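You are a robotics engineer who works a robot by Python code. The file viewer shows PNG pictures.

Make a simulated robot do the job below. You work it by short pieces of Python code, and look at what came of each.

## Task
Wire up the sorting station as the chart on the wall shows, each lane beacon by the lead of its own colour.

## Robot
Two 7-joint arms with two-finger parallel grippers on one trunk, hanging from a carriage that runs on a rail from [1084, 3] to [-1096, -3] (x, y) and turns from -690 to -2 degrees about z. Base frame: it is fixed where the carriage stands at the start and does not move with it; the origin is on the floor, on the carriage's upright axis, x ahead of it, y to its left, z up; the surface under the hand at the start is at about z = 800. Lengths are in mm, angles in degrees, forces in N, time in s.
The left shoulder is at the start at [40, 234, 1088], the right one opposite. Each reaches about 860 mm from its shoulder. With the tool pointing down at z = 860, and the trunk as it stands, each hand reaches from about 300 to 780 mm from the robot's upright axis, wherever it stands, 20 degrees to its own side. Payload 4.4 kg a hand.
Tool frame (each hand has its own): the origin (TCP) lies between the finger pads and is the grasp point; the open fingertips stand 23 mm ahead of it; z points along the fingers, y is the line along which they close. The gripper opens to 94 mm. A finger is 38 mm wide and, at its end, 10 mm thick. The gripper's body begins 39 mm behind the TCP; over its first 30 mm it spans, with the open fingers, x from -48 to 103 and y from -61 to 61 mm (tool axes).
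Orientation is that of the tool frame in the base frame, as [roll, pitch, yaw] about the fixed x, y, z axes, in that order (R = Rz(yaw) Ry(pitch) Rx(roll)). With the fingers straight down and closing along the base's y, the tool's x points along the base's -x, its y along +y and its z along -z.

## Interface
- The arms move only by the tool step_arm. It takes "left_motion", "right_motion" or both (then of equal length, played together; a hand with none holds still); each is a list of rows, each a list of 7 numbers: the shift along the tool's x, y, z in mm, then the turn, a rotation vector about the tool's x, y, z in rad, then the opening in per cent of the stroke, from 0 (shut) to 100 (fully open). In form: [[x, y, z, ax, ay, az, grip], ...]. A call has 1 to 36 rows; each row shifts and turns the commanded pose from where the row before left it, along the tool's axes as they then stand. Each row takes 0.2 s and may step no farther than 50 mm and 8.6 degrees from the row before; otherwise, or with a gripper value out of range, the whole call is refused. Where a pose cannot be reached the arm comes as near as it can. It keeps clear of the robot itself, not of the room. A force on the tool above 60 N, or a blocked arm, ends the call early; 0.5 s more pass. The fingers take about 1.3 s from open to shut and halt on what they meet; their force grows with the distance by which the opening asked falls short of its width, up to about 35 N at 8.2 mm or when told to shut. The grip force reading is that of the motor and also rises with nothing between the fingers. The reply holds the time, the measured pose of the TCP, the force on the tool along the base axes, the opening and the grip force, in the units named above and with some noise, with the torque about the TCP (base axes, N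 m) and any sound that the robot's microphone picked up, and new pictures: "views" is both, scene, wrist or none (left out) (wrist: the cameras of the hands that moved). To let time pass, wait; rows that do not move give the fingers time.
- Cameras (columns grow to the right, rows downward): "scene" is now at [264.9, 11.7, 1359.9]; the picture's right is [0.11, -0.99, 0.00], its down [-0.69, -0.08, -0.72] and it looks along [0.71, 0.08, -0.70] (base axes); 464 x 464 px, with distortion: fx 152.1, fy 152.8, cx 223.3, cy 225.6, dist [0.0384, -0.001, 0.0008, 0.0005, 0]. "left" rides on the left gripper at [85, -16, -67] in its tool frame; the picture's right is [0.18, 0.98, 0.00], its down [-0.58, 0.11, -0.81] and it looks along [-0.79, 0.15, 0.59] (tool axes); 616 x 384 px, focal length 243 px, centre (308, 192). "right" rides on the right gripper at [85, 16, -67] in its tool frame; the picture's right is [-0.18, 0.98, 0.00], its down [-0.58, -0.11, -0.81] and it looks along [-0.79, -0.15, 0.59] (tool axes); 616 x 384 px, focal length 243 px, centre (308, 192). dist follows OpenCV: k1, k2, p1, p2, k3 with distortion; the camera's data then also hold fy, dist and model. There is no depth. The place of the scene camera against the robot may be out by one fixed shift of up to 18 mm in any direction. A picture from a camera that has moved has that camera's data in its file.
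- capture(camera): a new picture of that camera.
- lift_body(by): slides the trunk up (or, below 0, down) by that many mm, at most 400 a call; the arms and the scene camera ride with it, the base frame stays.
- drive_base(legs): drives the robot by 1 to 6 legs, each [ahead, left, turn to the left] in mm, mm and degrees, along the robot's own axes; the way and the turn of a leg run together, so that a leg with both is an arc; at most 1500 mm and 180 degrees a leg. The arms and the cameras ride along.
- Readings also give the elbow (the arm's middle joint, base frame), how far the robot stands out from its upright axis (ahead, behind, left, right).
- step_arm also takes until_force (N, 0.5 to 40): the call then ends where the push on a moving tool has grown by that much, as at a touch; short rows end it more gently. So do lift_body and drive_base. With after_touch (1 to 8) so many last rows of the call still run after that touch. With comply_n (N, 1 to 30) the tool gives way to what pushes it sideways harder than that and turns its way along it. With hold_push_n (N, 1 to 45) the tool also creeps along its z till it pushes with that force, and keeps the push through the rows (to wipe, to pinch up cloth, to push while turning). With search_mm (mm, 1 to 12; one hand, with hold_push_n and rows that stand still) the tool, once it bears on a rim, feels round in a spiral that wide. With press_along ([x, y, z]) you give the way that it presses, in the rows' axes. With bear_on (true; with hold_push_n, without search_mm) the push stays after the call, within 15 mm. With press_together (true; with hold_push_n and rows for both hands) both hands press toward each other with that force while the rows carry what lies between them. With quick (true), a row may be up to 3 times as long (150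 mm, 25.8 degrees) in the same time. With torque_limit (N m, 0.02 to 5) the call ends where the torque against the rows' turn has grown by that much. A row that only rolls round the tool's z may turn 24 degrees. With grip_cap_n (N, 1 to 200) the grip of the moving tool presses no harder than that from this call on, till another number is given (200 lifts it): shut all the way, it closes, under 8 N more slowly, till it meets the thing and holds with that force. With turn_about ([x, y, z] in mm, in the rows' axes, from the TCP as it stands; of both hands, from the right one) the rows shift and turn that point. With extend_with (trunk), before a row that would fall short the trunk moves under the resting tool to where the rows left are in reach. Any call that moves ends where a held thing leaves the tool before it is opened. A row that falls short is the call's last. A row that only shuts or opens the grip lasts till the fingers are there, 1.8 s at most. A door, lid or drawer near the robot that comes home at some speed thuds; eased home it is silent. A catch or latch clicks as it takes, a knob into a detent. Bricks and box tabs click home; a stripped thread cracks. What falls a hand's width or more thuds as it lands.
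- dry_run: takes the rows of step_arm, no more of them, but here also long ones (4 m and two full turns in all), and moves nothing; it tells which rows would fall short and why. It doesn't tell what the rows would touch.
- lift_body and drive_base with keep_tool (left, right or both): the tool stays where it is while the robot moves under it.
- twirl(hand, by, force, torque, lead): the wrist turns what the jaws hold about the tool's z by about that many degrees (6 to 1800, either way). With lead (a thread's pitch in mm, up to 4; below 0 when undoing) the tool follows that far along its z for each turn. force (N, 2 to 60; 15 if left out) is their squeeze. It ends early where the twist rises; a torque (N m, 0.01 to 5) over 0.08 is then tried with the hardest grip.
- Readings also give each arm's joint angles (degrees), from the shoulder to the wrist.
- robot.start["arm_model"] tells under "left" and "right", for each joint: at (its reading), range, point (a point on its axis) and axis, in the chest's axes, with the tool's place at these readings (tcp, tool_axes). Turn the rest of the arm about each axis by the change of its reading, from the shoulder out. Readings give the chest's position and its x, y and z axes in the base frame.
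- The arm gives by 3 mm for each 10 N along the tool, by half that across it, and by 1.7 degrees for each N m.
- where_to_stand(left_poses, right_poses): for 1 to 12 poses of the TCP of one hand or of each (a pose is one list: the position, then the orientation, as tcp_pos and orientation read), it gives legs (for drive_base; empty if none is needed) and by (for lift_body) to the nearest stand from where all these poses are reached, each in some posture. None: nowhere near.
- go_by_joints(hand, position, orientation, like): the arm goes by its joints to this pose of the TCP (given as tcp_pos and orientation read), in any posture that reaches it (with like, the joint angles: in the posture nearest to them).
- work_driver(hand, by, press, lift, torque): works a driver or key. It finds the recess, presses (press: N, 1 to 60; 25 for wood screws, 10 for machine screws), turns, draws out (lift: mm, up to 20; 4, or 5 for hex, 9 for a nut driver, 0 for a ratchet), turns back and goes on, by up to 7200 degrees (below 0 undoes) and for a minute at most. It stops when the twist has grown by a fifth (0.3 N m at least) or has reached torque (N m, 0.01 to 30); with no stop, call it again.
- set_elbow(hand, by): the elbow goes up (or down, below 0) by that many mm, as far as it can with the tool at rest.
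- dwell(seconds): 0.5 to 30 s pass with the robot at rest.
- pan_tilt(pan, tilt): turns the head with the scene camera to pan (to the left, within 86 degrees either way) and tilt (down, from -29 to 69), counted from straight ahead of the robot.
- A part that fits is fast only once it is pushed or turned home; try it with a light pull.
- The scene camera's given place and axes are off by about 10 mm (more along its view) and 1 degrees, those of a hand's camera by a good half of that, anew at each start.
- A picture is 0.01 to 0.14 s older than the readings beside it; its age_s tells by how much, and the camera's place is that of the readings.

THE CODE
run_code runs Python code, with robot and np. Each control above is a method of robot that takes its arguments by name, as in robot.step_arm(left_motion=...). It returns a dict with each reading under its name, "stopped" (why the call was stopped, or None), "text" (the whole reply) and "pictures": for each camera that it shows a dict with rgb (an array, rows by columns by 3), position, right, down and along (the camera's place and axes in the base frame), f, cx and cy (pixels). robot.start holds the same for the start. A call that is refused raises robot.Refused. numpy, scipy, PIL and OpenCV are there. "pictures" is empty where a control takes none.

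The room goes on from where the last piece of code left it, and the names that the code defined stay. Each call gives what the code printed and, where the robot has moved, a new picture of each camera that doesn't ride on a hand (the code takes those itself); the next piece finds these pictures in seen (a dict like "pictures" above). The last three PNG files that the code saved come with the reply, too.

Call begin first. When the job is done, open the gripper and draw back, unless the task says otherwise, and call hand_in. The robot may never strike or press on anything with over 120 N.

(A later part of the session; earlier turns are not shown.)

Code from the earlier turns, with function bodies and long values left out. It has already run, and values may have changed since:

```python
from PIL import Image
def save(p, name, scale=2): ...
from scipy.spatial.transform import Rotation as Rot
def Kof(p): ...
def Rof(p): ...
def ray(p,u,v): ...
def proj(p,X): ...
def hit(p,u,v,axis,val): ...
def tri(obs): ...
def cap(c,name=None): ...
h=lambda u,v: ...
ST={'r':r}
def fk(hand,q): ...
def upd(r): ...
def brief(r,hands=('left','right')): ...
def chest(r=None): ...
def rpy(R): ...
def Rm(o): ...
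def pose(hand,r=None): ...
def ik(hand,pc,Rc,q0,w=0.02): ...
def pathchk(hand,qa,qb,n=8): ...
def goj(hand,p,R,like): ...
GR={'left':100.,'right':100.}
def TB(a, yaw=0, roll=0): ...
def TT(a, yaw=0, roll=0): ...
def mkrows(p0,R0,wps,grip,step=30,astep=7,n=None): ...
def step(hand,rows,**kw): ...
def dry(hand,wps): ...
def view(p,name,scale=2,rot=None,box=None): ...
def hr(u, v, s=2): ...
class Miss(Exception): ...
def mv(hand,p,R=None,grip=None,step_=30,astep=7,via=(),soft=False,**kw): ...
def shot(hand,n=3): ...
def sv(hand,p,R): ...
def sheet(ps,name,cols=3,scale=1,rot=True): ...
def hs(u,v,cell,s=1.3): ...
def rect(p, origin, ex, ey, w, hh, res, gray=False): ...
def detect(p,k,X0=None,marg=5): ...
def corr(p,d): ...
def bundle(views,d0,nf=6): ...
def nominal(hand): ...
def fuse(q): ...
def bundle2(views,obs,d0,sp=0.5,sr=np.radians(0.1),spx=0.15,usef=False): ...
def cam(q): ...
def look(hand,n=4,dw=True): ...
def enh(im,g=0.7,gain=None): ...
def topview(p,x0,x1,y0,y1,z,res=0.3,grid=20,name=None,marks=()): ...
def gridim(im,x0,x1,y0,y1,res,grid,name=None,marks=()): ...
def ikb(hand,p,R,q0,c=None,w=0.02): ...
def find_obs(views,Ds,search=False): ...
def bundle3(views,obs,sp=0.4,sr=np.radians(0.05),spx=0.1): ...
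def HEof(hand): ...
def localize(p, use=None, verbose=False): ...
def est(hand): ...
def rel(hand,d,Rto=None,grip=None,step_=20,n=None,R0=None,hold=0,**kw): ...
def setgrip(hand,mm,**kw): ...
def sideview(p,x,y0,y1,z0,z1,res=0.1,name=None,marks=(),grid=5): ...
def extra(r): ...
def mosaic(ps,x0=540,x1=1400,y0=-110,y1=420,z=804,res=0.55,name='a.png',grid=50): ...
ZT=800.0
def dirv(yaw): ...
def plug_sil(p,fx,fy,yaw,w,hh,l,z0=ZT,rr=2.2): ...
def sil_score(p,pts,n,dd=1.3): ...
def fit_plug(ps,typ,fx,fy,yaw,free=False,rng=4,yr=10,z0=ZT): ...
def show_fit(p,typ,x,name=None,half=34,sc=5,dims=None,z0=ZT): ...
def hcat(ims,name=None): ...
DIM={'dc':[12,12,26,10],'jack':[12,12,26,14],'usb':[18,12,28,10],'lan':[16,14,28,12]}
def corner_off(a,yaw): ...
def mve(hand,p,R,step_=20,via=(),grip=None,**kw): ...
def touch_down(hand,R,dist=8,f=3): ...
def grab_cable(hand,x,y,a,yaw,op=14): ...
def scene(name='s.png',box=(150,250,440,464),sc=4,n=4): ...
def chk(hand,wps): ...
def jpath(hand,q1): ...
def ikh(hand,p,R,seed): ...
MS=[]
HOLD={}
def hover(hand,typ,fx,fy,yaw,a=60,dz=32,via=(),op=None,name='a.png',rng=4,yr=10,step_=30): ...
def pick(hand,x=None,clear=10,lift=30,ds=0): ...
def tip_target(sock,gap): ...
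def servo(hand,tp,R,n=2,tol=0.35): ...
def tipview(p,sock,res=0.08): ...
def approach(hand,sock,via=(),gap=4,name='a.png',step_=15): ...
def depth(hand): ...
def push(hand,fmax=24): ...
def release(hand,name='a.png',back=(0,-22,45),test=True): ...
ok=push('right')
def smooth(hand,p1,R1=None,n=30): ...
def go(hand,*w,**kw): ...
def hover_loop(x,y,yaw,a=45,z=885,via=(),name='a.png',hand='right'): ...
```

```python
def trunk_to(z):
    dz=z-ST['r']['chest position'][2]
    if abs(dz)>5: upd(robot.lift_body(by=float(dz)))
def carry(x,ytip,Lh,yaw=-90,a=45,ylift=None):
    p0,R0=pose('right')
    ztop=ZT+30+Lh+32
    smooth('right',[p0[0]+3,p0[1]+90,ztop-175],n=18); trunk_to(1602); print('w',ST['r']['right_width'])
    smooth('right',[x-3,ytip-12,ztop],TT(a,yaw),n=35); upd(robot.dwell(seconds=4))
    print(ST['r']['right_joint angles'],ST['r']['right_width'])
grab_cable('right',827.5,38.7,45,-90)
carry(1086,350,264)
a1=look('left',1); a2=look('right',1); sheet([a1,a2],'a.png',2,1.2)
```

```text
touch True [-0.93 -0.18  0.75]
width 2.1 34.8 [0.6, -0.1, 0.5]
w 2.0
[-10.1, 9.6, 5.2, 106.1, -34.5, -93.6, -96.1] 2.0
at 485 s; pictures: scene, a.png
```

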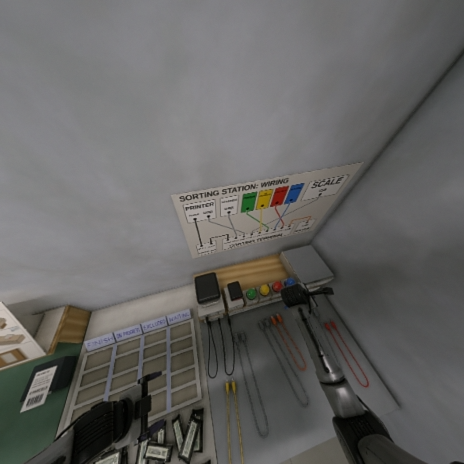

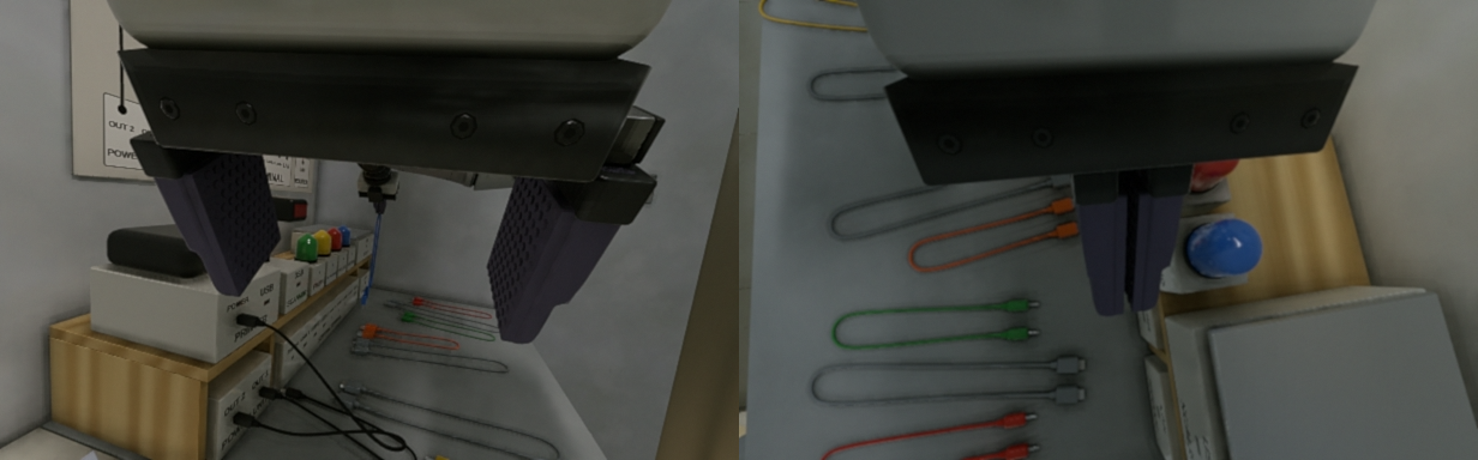

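```python
def lay(xtip,ytip,Lh,xb=None,a=45,yaw=-90):
    R_=TT(a,yaw); xb=xtip if xb is None else xb; z0=ZT+30+Lh; off=-corner_off(a,yaw); off[2]=0
    w=[(np.array([xtip,ytip-12,z0+6])+off,R_),(np.array([xtip,ytip-34,z0-22])+off,R_),(np.array([xtip+(xb-xtip)*.2,ytip-84,z0-65])+off,R_),(np.array([xb,ytip-Lh-3,ZT+33])+off,R_)]
    chk('right',w)
    mv('right',*w[0],step_=3); mv('right',*w[2],via=[w[1]],step_=6); mv('right',*w[3],step_=10)
    setgrip('right',14); rel('right',[0,0,70]); print(ST['r']['right_joint angles'])
def survey(pts,box,name='a.png',z=960,res=0.5):
    global MS
    MS=[]
    for x,y in pts:
        go('right',([x,y,z],TT(50)),grip=100); MS.append(look('right',2))
    print(ST['r']['right_joint angles'])
    mosaic(MS,*box,res=res,name=name)
lay(1086,350,264,xb=1084)
go('right',([1080,150,960],TT(45,-40)))
survey([(1070,120),(1070,250)],(880,1280,40,410))
```

```text
[-31.8, 6.7, 4.0, 76.1, -47.3, -55.9, -57.9]
[-30.3, 31.4, -10.8, 80.6, -97.4, -5.7, -49.5]
at 509 s; pictures: scene, a.png
```

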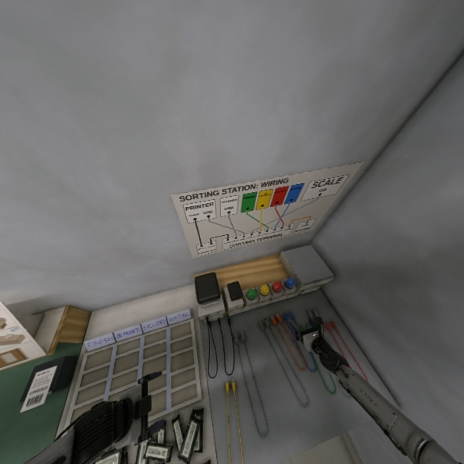

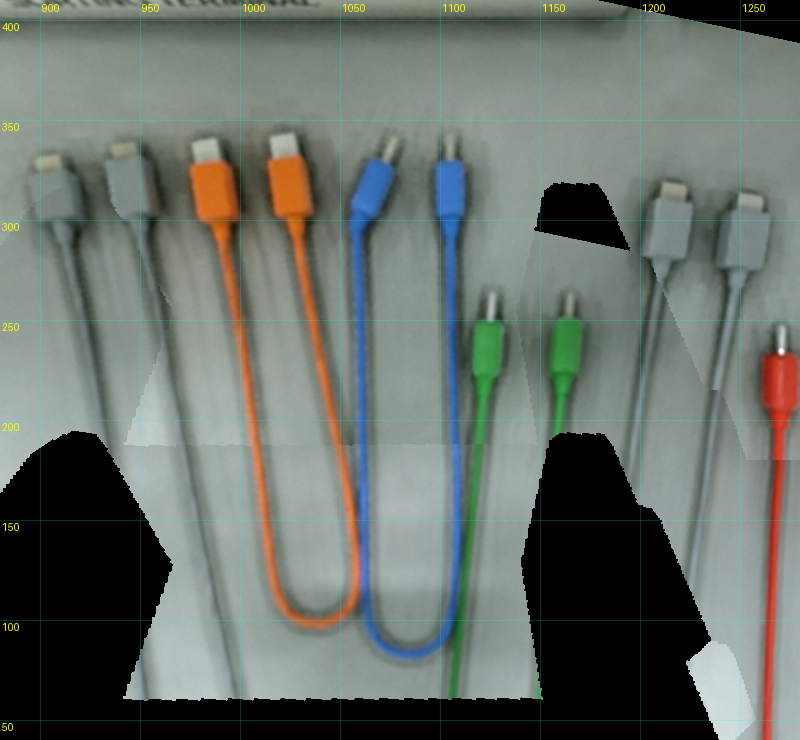

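```python
def reset_posture(p=(950,220,1000)):
    t,R=pose('right'); dz=1427-ST['r']['chest position'][2]
    go('right',(np.array(p)-[0,0,dz],TT(55))); trunk_to(1427)
    q,e=ikh('right',p,TT(55),[25,65,-108,130,-42,-78,-65]); print(q,e); jpath('right',q)
    r=goj('right',p,TT(55),q); brief(r,['right'])
reset_posture()
x=hover('right','usb',790.7,302.5,0)
```

```text
[  24.31   68.06 -109.4   132.49  -49.69  -77.93  -64.97] 2.9016952172040197e-05
 tcp [ 708.05  219.67 1000.  ] [ 950.    345.84 1189.6 ] 
 elb [ 832.31 -212.41 1081.77] [1224.54  104.05 1269.87] 
 wr [ 791.53   86.56 1091.52] [ 950.06  203.17 1137.22] 
 cam [ 809.62  216.64 1135.99] [ 950.18  267.1  1259.89]
t 519.0 stopped None base [650.8, 4.3, 90.3] chest [654.4, 1.7, 1424.2] out [287.0, 94.0, 637.0, 644.0]
  right [950.7, 220.3, 999.9] [180.0, -54.9, 90.2] F [-0.4, 0.4, 0.2] w 93.8 gf 0.2 q [21.6, 68.8, -106.3, 132.9, -50.0, -77.2, -65.8] elb [1223.8, 99.4, 1267.8]
fit [792.04 302.24  -0.68] 0.89 nobs 0
at 522 s; pictures: scene, a.png
```

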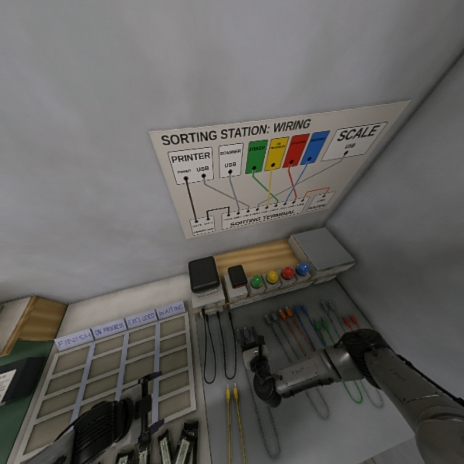

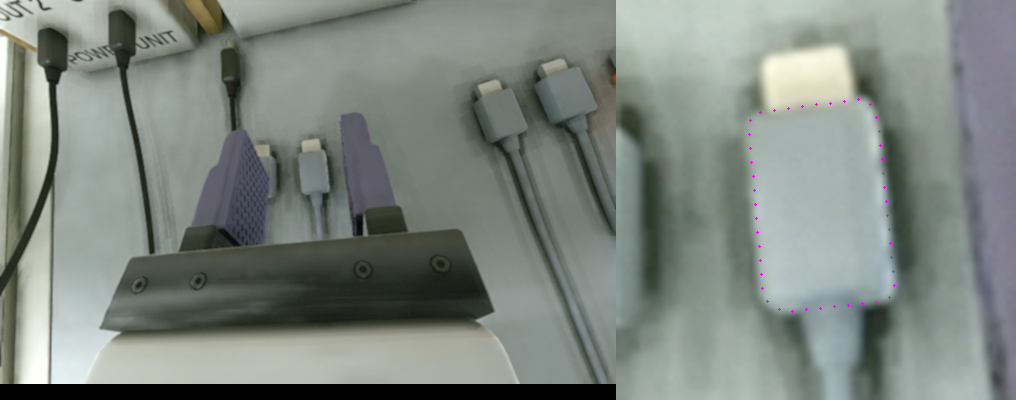

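```python
def place(hand,fx,fy,yaw,via=(),step_=15,op=8):
    a=HOLD['a']; f,s=dirv(yaw); R=TT(a,yaw); zt=ZT-corner_off(a,yaw)[2]
    tp=np.array([fx,fy,zt])-f*HOLD['ahead']
    go(hand,*via,(tp+[0,0,25],R),step_=step_); mve(hand,tp+[0,0,5],R,step_=8)
    r=touch_down(hand,R,8,f=2.5); print('placed',bool(r['stopped']),est(hand)[0]-tp)
    setgrip(hand,DIM[HOLD['typ']][0]+op); rel(hand,[0,0,40],R0=R,step_=12)
pick('right',clear=8)
place('right',863,298,-12)
x=hover('right','usb',754,302,0,rng=8)
```

```text
touch True [-1.47  0.06  0.87]
width 16.6 35.3 [-1.6, -1.0, 0.3] tcp [-1.49  0.13  0.87]
placed True [ 0.03 -0.13  0.52]
fit [753.88 304.04  -6.19] 0.85 nobs 0
at 539 s; pictures: scene, a.png
```

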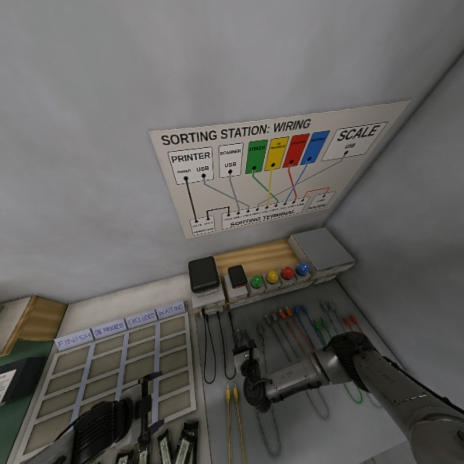

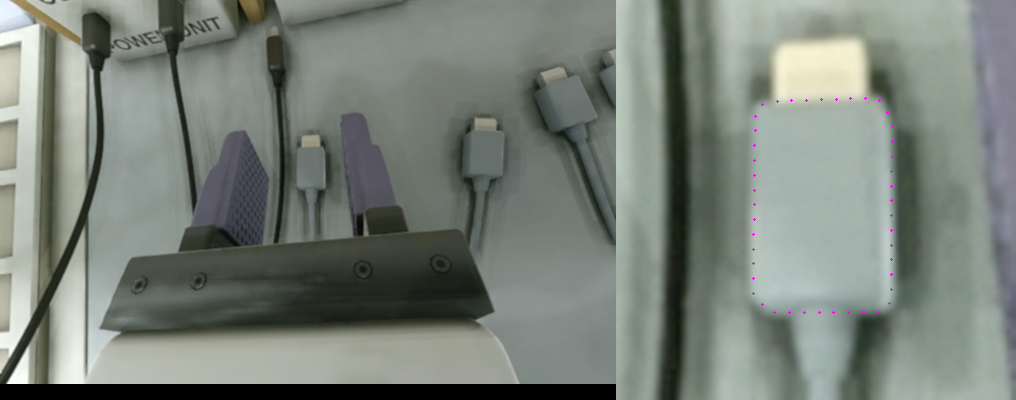

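```python
DIM['usb']=[17.3,12,28,10]
def pick(hand,x=None,clear=10,lift=30,ds=0,allow=2.2):
    p,typ,x0,a=HOLD['hover']; x=x0 if x is None else x
    f,s=dirv(x[2]); a_=np.radians(a); ahead=19*np.cos(a_)+23*np.sin(a_)+2.0; R=TT(a,x[2])
    zt=ZT-corner_off(a,x[2])[2]
    tp=np.array([x[0],x[1],zt])-f*ahead+s*ds
    setgrip(hand,DIM[typ][0]+clear)
    r=step(hand,mkrows(p['tcpv'],p['Rv'],[(tp+[0,0,18],R)],GR[hand],10))
    r=rel(hand,[0,0,-12],R0=R,n=5,until_force=4)
    if r['stopped']: print('early touch',est(hand)[0]-tp); raise Miss('early touch')
    r=touch_down(hand,R,9); e=est(hand)[0]-tp; print('touch',bool(r['stopped']),e)
    if e[2]>allow: raise Miss('touch too high')
    rel(hand,[0,0,0.3],R0=R); setgrip(hand,0)
    g=localize(look(hand)); wd=ST['r'][hand+'_width']; print('width',wd,ST['r'][hand+'_grip_force'],ST['r'][hand+'_force'],'tcp',g['tcpv']-tp)
    hz=0.5*(e[2]+0.3+g['tcpv'][2]-tp[2]); hz=hz if hz>1.6 else 0.3+0.3*(hz-0.3)
    HOLD.update(typ=typ,a=a,R=R,g=g,ahead=ahead,dz=ZT+DIM[typ][1]/2-(zt+hz))
    if abs(wd-DIM[typ][0]+0.4)>1.5: raise Miss('odd width')
    rel(hand,[0,0,lift],R0=R,step_=10)
    return g
pick('right',clear=7,ds=1.5,allow=4.5)
p=approach('right','USB1',via=[[800,290,865]])
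```

```text
touch True [ 1.17 -0.25  2.67]
width 17.0 34.8 [-1.0, 0.1, -0.7] tcp [ 1.17 -0.26  2.87]
servo err [0.26 0.48 0.03] nobs 4 ang [ 0.27  0.34 -0.12] F [0.2, -0.1, -0.5] w 17.0
at 552 s; pictures: scene, a.png
```

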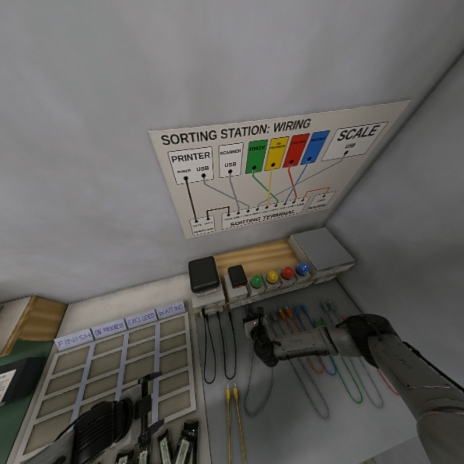

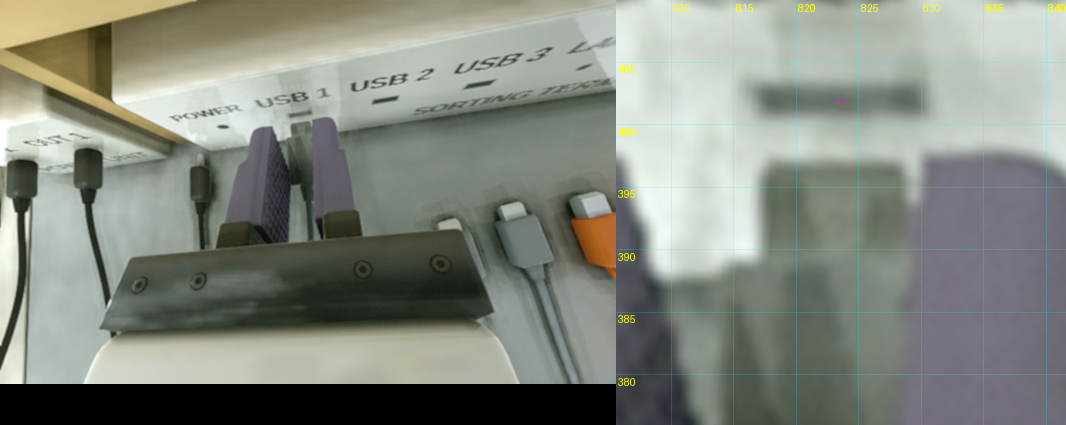

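```python
DIM['usb'][3]=9; HOLD['trim']=np.zeros(3)
ok=push('right'); print(ok)
if ok: release('right')
```

```text
stage1 False depth 2.0 [-0.5, -4.9, 1.4] []
   4.3 [0.9, -6.9, 2.7] []
   4.8 [1.6, -10.3, 5.1] []
   5.1 [1.2, -12.2, 3.1] []
   8.8 [-1.4, -9.3, 0.0] ['heard: snap']
   9.2 [0.9, -13.8, 2.9] []
True
pull test: F [0.6, 1.6, -4.5] depth 9.2 -> 9.0
[-0.2, 0.6, -0.1]
at 570 s; pictures: scene, a.png
```

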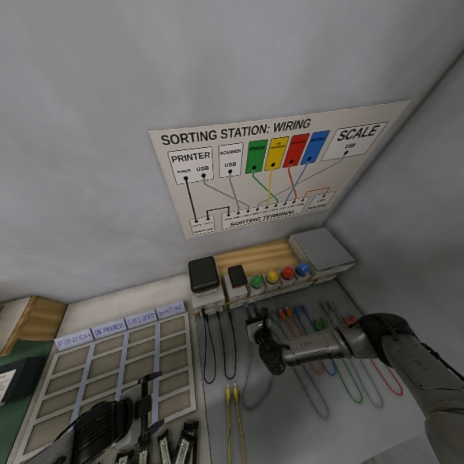

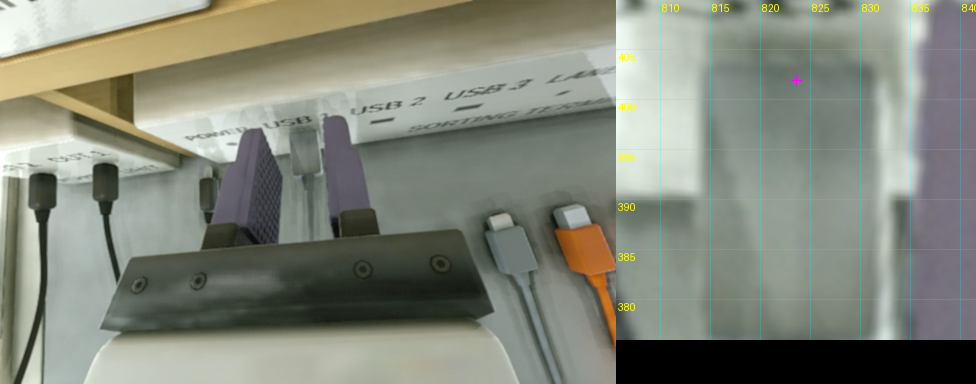

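```python
survey([(790,300),(800,130)],(600,1000,0,410),z=950)
```

```text
[8.5, 40.9, -106.8, 124.8, -51.2, -95.8, -76.4]
at 574 s; pictures: scene, a.png
```

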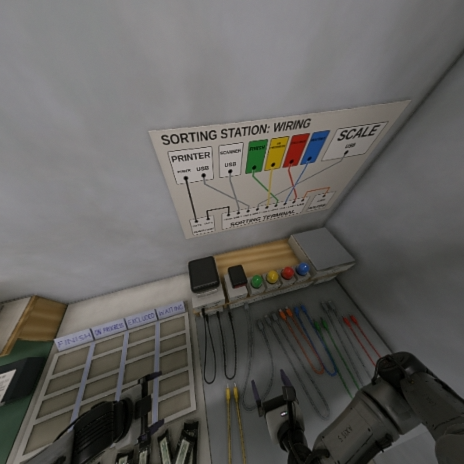

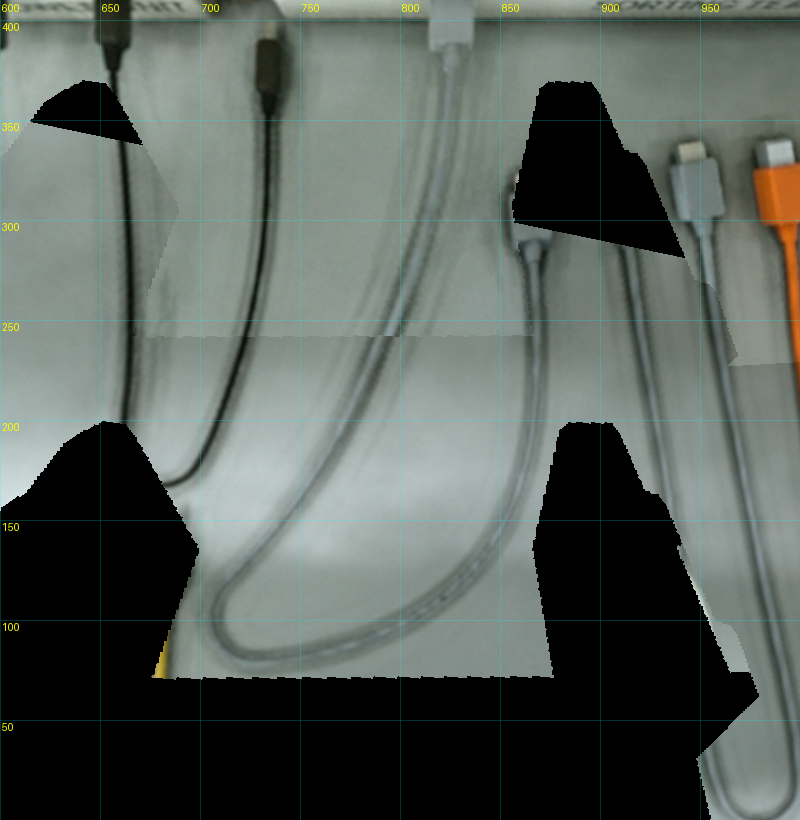

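```python
x=hover('right','dc',736,390,-1,dz=42,via=[(np.array([760,300,930.]),TT(60))])
```

```text
fit [737.32 388.91  -1.47] 0.87 nobs 1
at 577 s; pictures: scene, a.png
```

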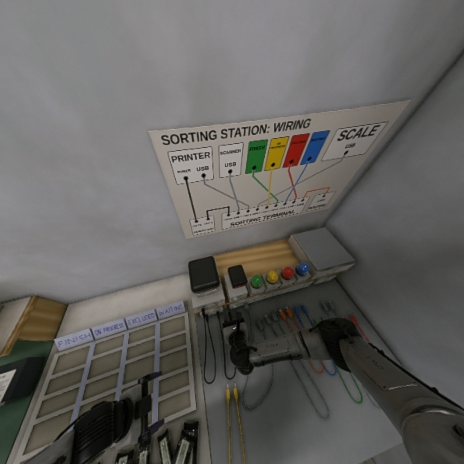

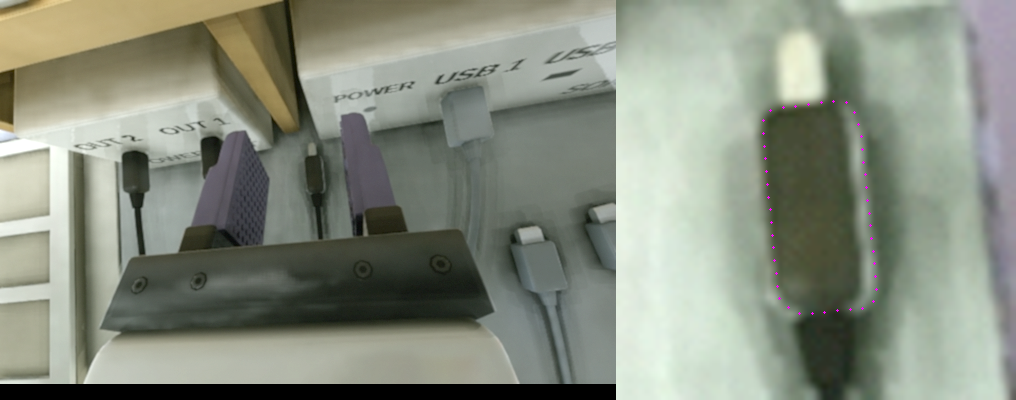

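```python
def insert(sock,via=(),hand='right',**kw):
    approach(hand,sock,via=via,name='a.png',**kw)
    ok=push(hand); print('snap',ok)
    if ok: release(hand,name='b.png')
    return ok
pick('right',clear=10,ds=-0.7,lift=10); rel('right',[0,-18,28],R0=HOLD['R'],step_=10)
insert('TPOW')
```

```text
touch True [ 0.69 -0.71 -0.3 ]
width 11.9 34.7 [-0.2, -0.6, -0.3] tcp [ 0.24 -0.2  -0.13]
servo err [-0.21 -0.08  0.55] nobs 1 ang [-0.24  0.04 -0.06] F [0.0, 0.1, 0.0] w 11.9
stage1 True depth 2.1 [-0.8, -0.7, -0.3] []
   2.1 [0.3, -2.7, 0.8] []
   2.9 [0.2, -6.7, 2.9] []
   3.9 [-0.6, -8.8, 1.5] []
   4.9 [0.2, -12.1, 2.4] []
   8.2 [0.6, -9.7, 0.9] ['heard: snap']
   8.4 [1.0, -13.5, 2.6] []
snap True
pull test: F [0.1, 2.4, -4.7] depth 8.4 -> 9.2
[-0.2, 0.1, -0.4]
at 611 s; pictures: scene, a.png, b.png
```

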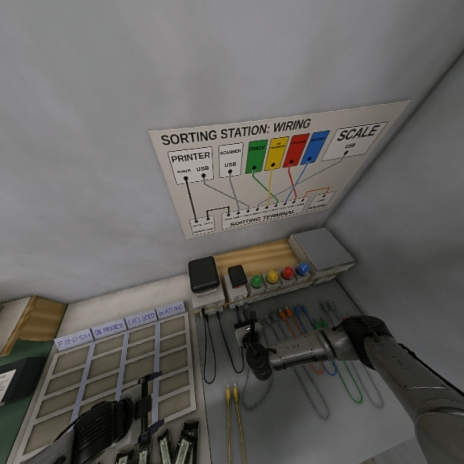

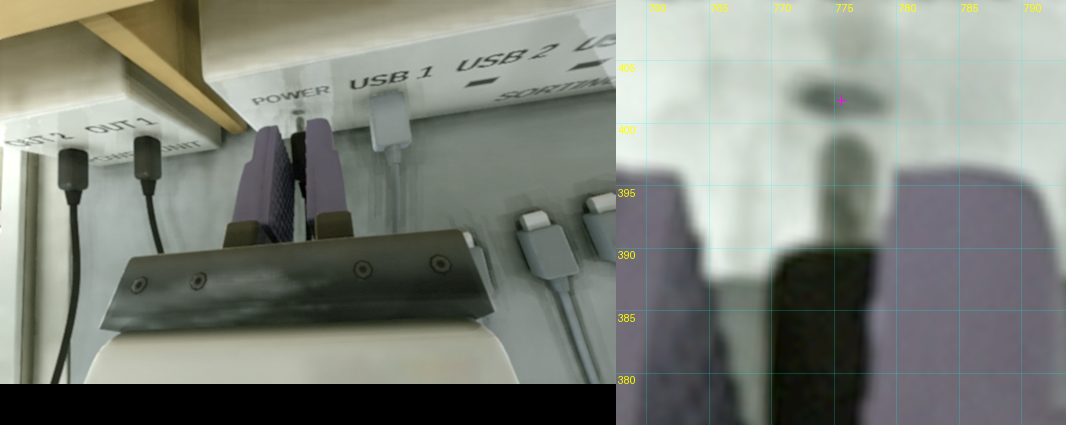

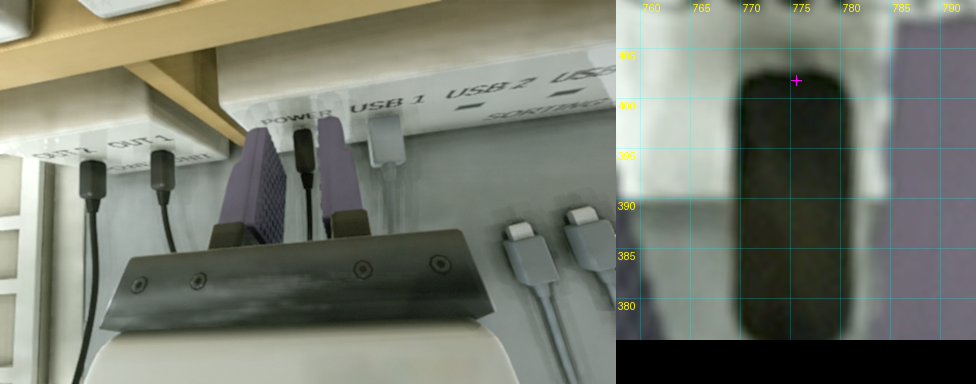

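```python
x=hover('right','usb',865,316,0,rng=8)
```

```text
fit [865.07 314.02   3.77] 0.76 nobs 0
at 613 s; pictures: scene, a.png
```

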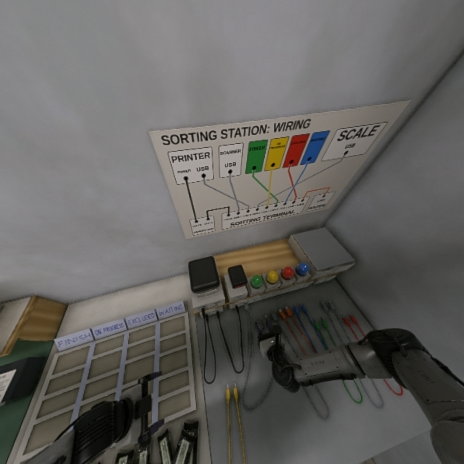

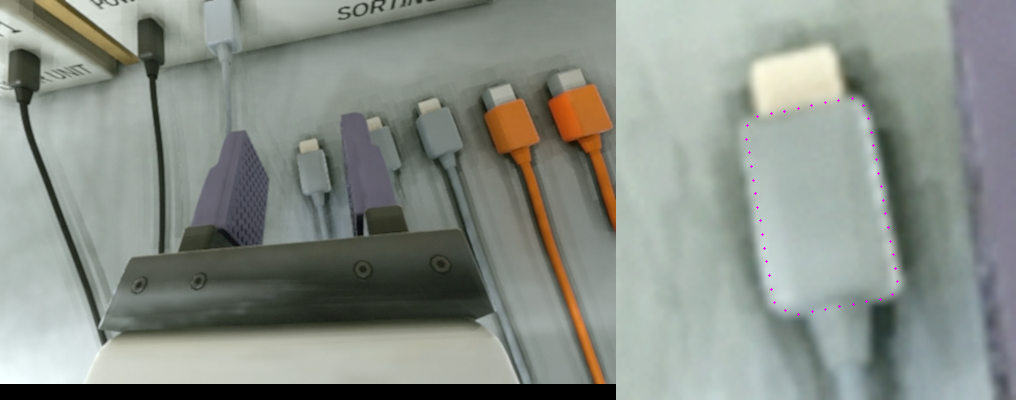

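```python
pick('right',clear=9)
go('right',([850,300,960],TT(60)),([790,320,1002],TT(60)),step_=15)
go('left',([430,260,1090],TB(35,-85)))
ql=look('left',3); hcat([Image.fromarray(enh(ql['rgb'][::-1,::-1])),sideview(ql,777,230,480,950,1150,0.5,grid=20)],'a.png')
```

```text
touch True [-0.7   0.26  0.34]
width 16.8 34.9 [0.6, 0.0, 0.2] tcp [-0.28  0.58 -0.26]
at 626 s; pictures: scene, a.png
```

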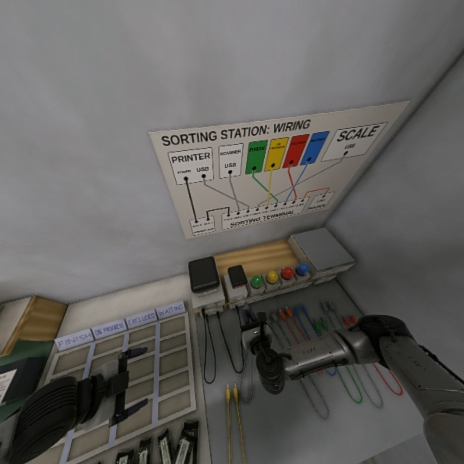

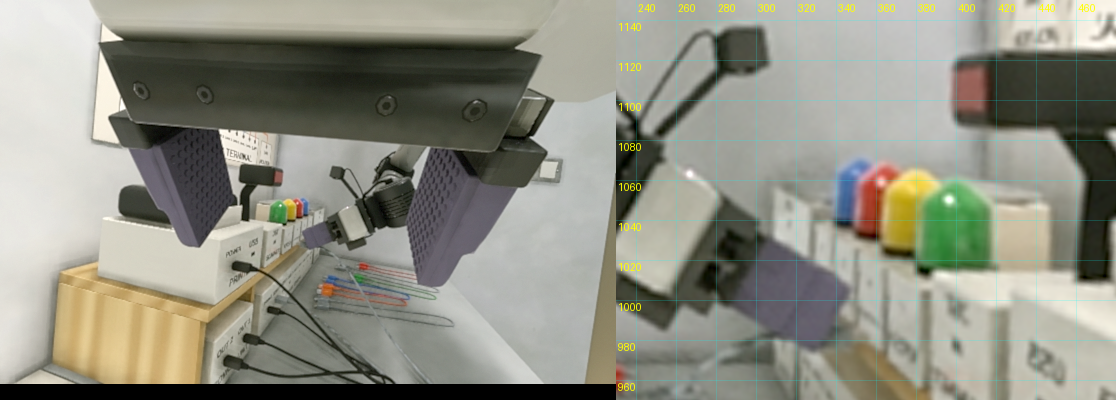

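```python
insert('SCAN')
```

```text
servo err [ 0.21 -0.24 -0.13] nobs 3 ang [-0.   -0.03 -0.18] F [0.7, 0.0, -1.8] w 16.8
stage1 True depth 3.8 [-1.5, -2.9, -0.5] []
   3.7 [1.3, -6.4, 2.1] []
   4.7 [0.6, -6.5, -0.7] []
   5.5 [1.1, -10.6, -0.1] []
   8.5 [0.6, -8.8, 0.0] ['heard: snap']
   10.4 [-0.7, -11.5, 2.4] []
   9.5 [1.1, -14.7, 1.6] []
snap True
pull test: F [-0.1, 2.4, -0.2] depth 9.5 -> 9.2
[-0.8, 0.0, 0.0]
at 652 s; pictures: scene, a.png, b.png
```

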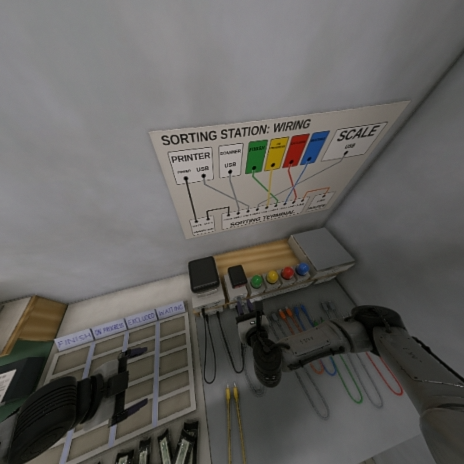

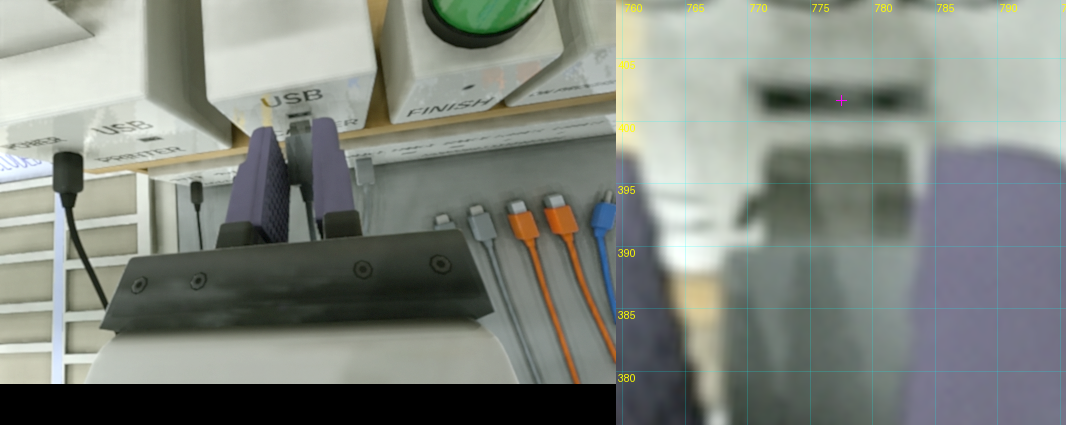

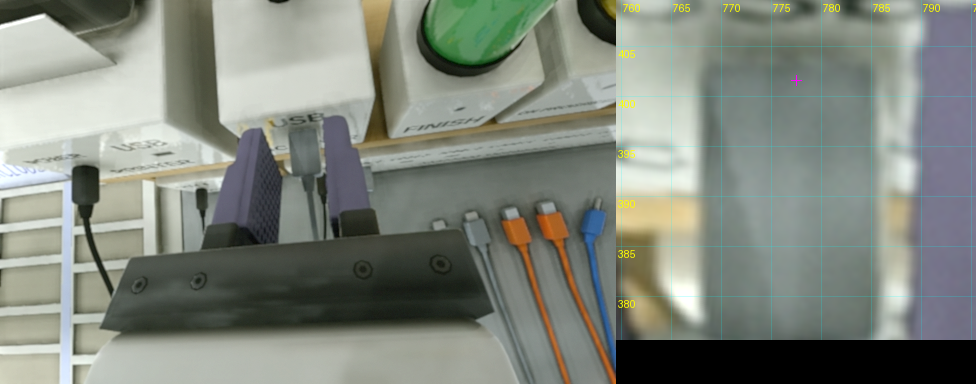

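```python
go('right',([900,300,1040],TT(60)))
survey([(900,140)],(600,1100,0,410),z=1040,name='b.png',res=0.7)
x=hover('right','usb',907,324,8,via=[(np.array([920,280,950.]),TT(60))])
```

```text
[7.7, 63.9, -105.1, 143.4, -55.3, -89.2, -76.6]
fit [909.79 323.58   7.56] 0.74 nobs 0
at 658 s; pictures: scene, b.png, a.png
```

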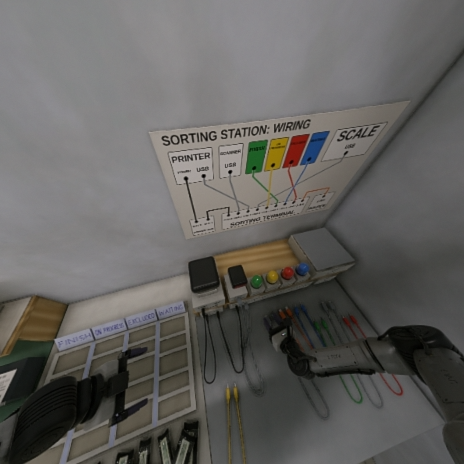

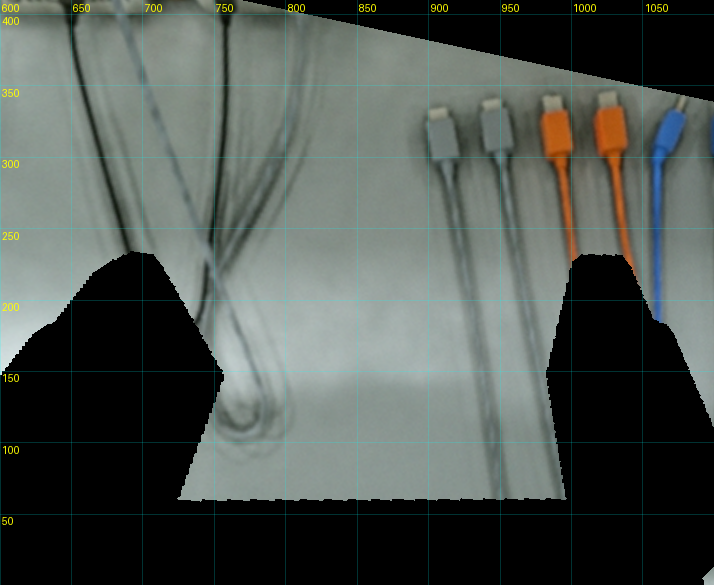

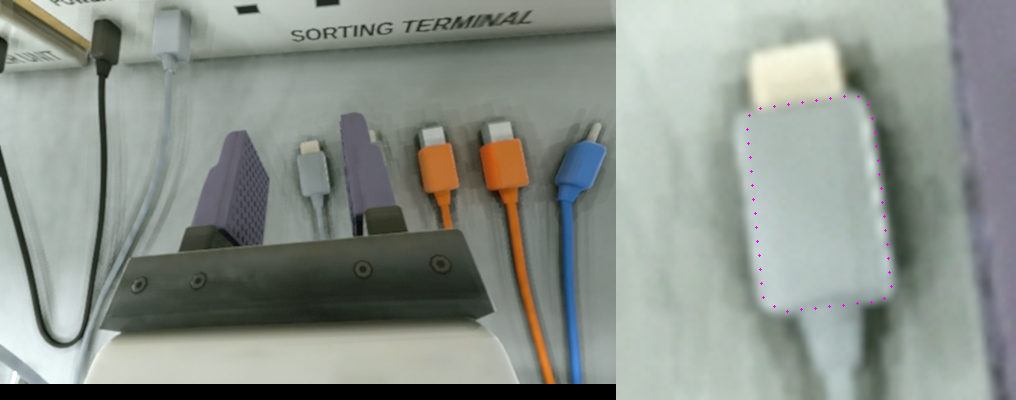

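```python
pick('right',clear=9,ds=-1.2)
insert('USB2',via=[[885,320,866]])
```

```text
touch True [-0.3  -0.73  0.35]
width 16.8 34.9 [-0.1, -0.1, 0.7] tcp [-0.23 -0.75  0.34]
servo err [0.36 0.52 0.49] nobs 3 ang [0.09 0.11 0.19] F [0.4, 0.8, 0.5] w 16.8
stage1 True depth 2.7 [0.2, -1.3, -3.0] []
   2.7 [1.5, -6.4, 0.8] []
   3.6 [-0.2, -8.2, 2.6] []
   4.6 [1.1, -10.7, 2.8] []
   7.7 [0.0, -9.0, -1.4] ['heard: snap']
   10.1 [-0.1, -11.3, 0.5] []
   9.5 [0.3, -14.7, 2.1] []
snap True
pull test: F [-0.4, 2.2, -3.1] depth 9.5 -> 9.0
[-0.4, 0.3, 0.7]
at 692 s; pictures: scene, a.png, b.png
```

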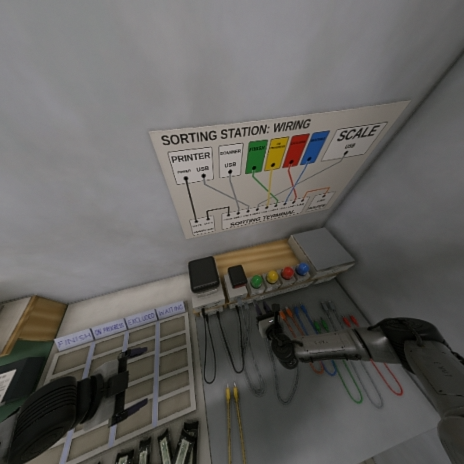

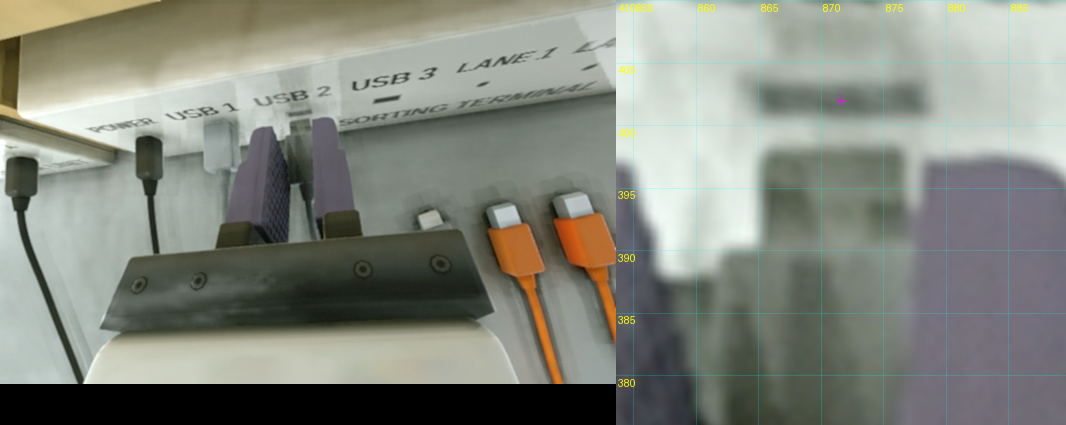

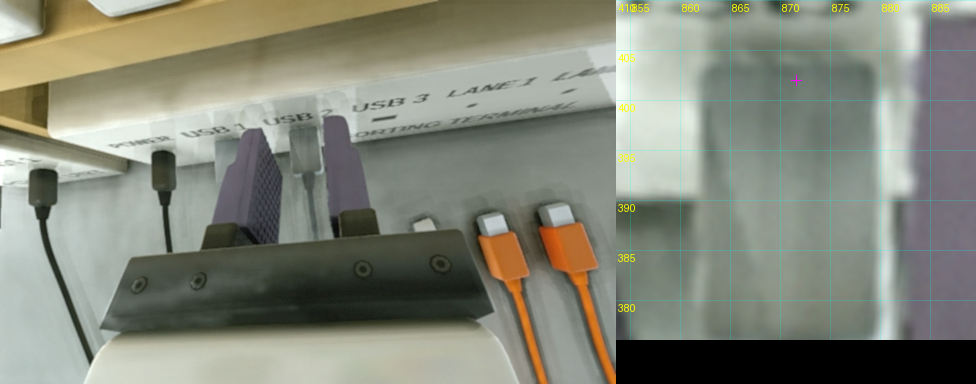

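```python
x=hover('right','usb',946,330,8,rng=6)
```

```text
fit [945.64 330.89  13.25] 0.74 nobs 1
at 694 s; pictures: scene, a.png
```

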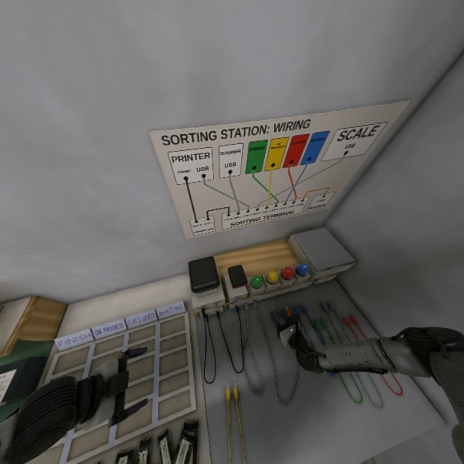

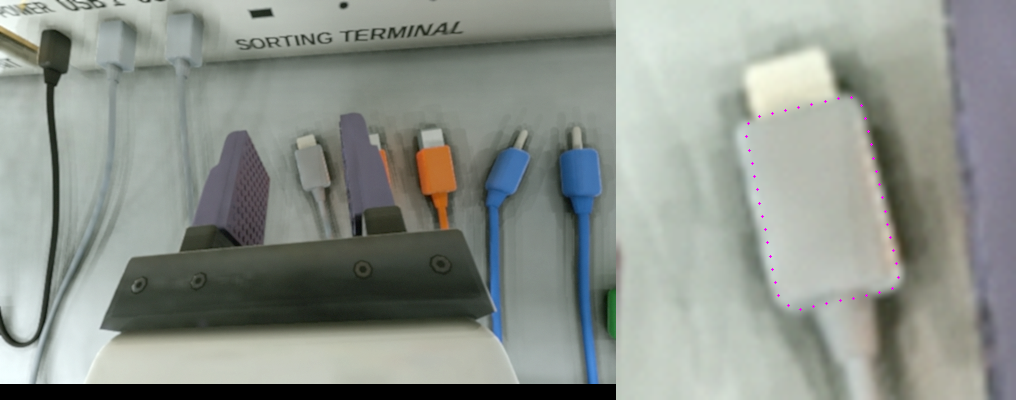

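```python
pick('right',clear=9,ds=-1.2)
insert('PUSB',via=[[930,290,1000],[850,290,1035],[700,300,1035]])
```

```text
touch True [-0.63  0.15  0.28]
width 16.6 35.0 [0.0, 0.5, 0.2] tcp [ 0.44 -0.14  0.2 ]
servo err [-0.13 -0.29  0.12] nobs 1 ang [0.3  0.16 0.09] F [-1.3, 0.1, -0.4] w 16.6
stage1 True depth 2.7 [-1.3, -1.9, 0.0] []
   2.9 [0.4, -6.2, 1.5] []
   2.9 [-0.3, -8.6, 2.0] []
   4.0 [0.5, -10.3, 0.4] []
   7.4 [1.2, -8.0, -0.3] ['heard: snap']
   9.3 [1.9, -10.9, 0.7] []
   9.1 [1.2, -15.2, 2.3] []
snap True
pull test: F [-2.3, 2.4, -1.2] depth 9.1 -> 9.1
[-0.1, 0.5, 0.5]
at 732 s; pictures: scene, a.png, b.png
```

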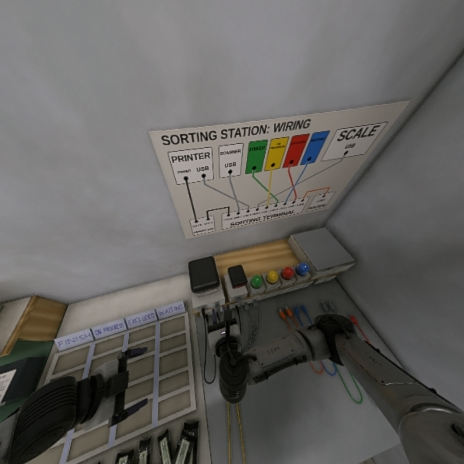

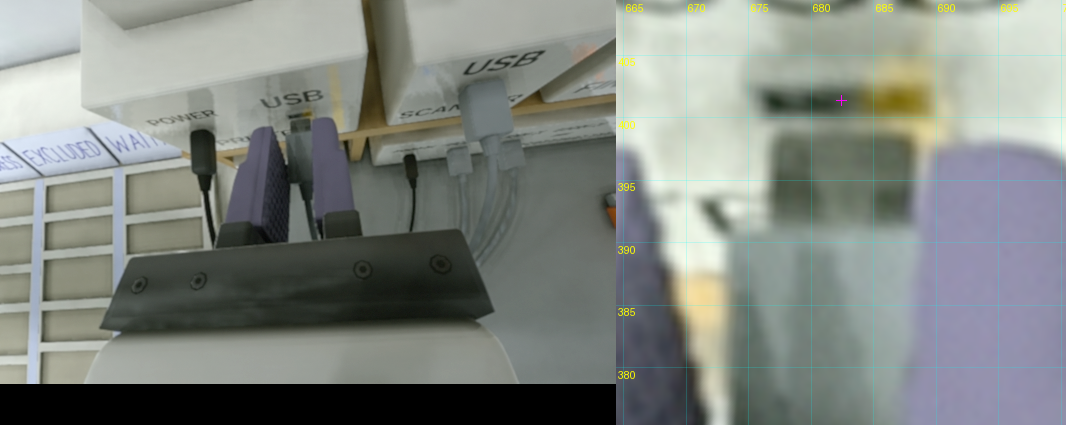

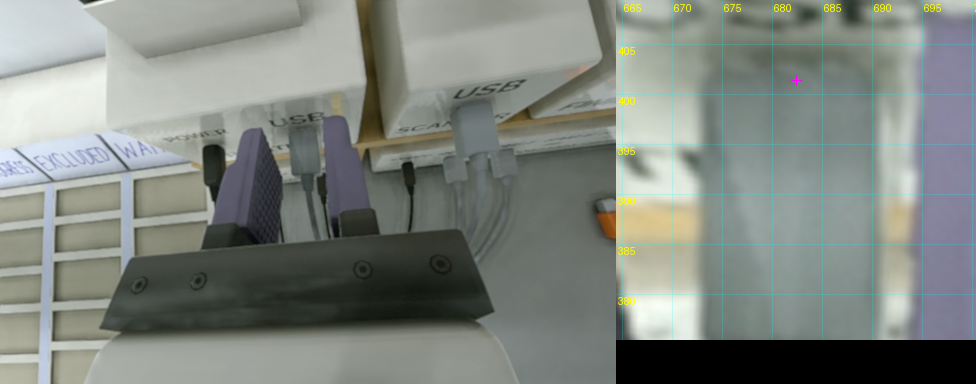

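```python
go('right',([720,290,1070],TT(55)))
survey([(740,220),(760,120),(950,230),(1150,230),(1220,40),(1050,60)],(560,1380,-100,410),z=1030,res=0.6)
```

```text
[-10.8, 85.4, -100.4, 131.0, -75.3, -77.6, -46.7]
at 746 s; pictures: scene, a.png
```

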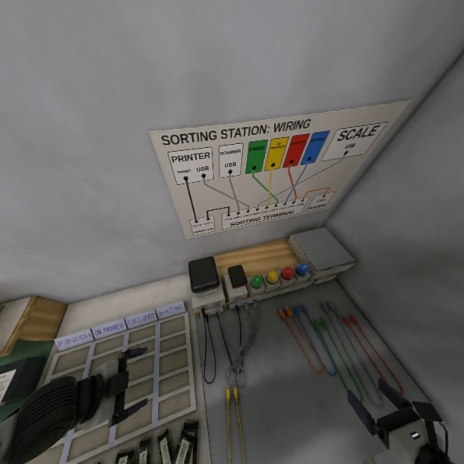

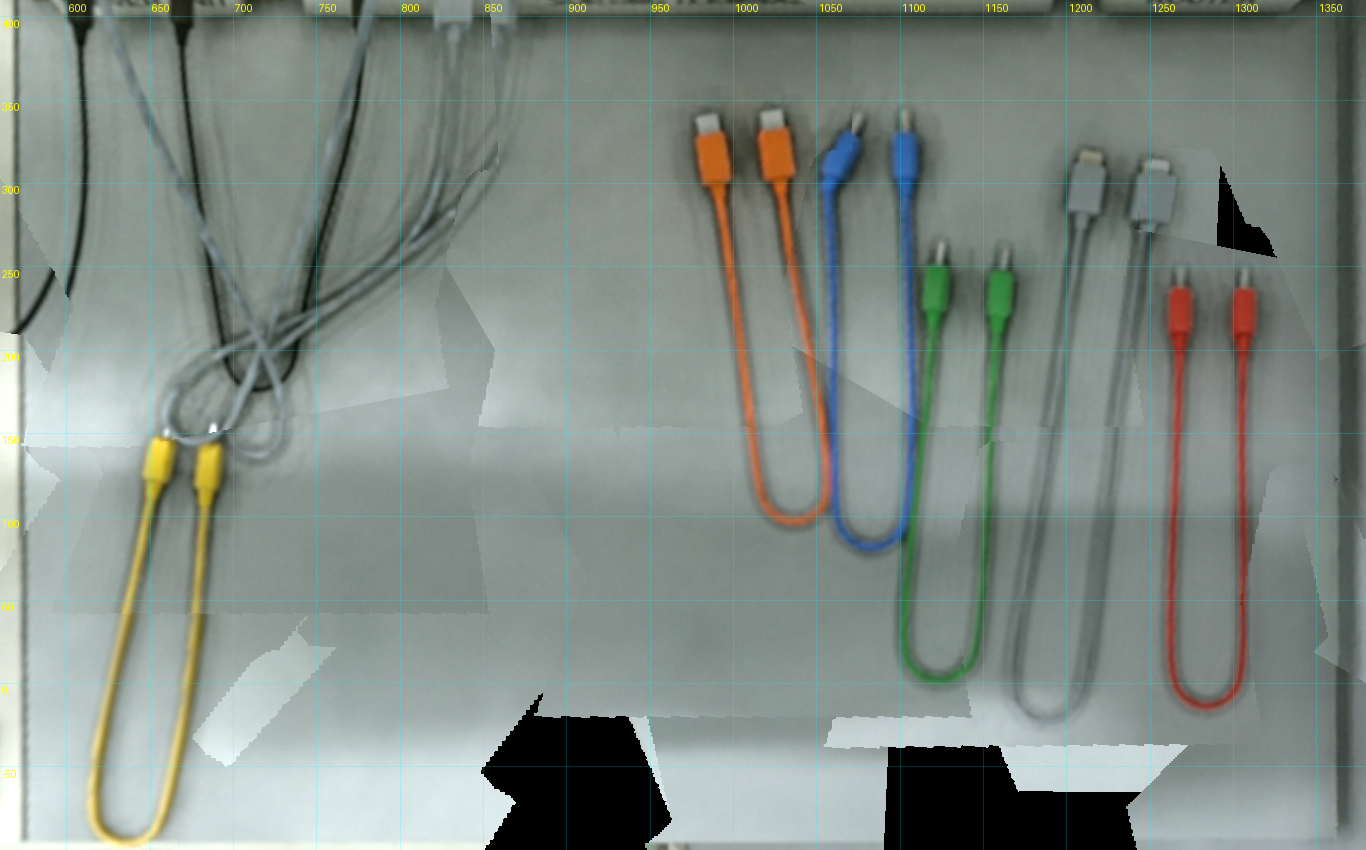

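```python
go('left',([430,220,960],TB(30,-85)))
hover_loop(1187,-22,-92,via=[([1150,20,980],TT(45,-40))])
```

```text
t 751.2 stopped None base [650.8, 4.3, 90.3] chest [653.2, 1.5, 1424.8] out [287.0, 94.0, 637.0, 650.0]
  right [1182.3, -20.3, 886.6] [-179.7, -45.1, -2.2] F [-0.1, 0.3, 0.5] w 94.1 gf 0.0 q [-8.0, 71.8, -90.3, 107.9, -4.3, -81.3, 8.5] elb [1233.8, 24.3, 1279.6]
at 751 s; pictures: scene, a.png
```

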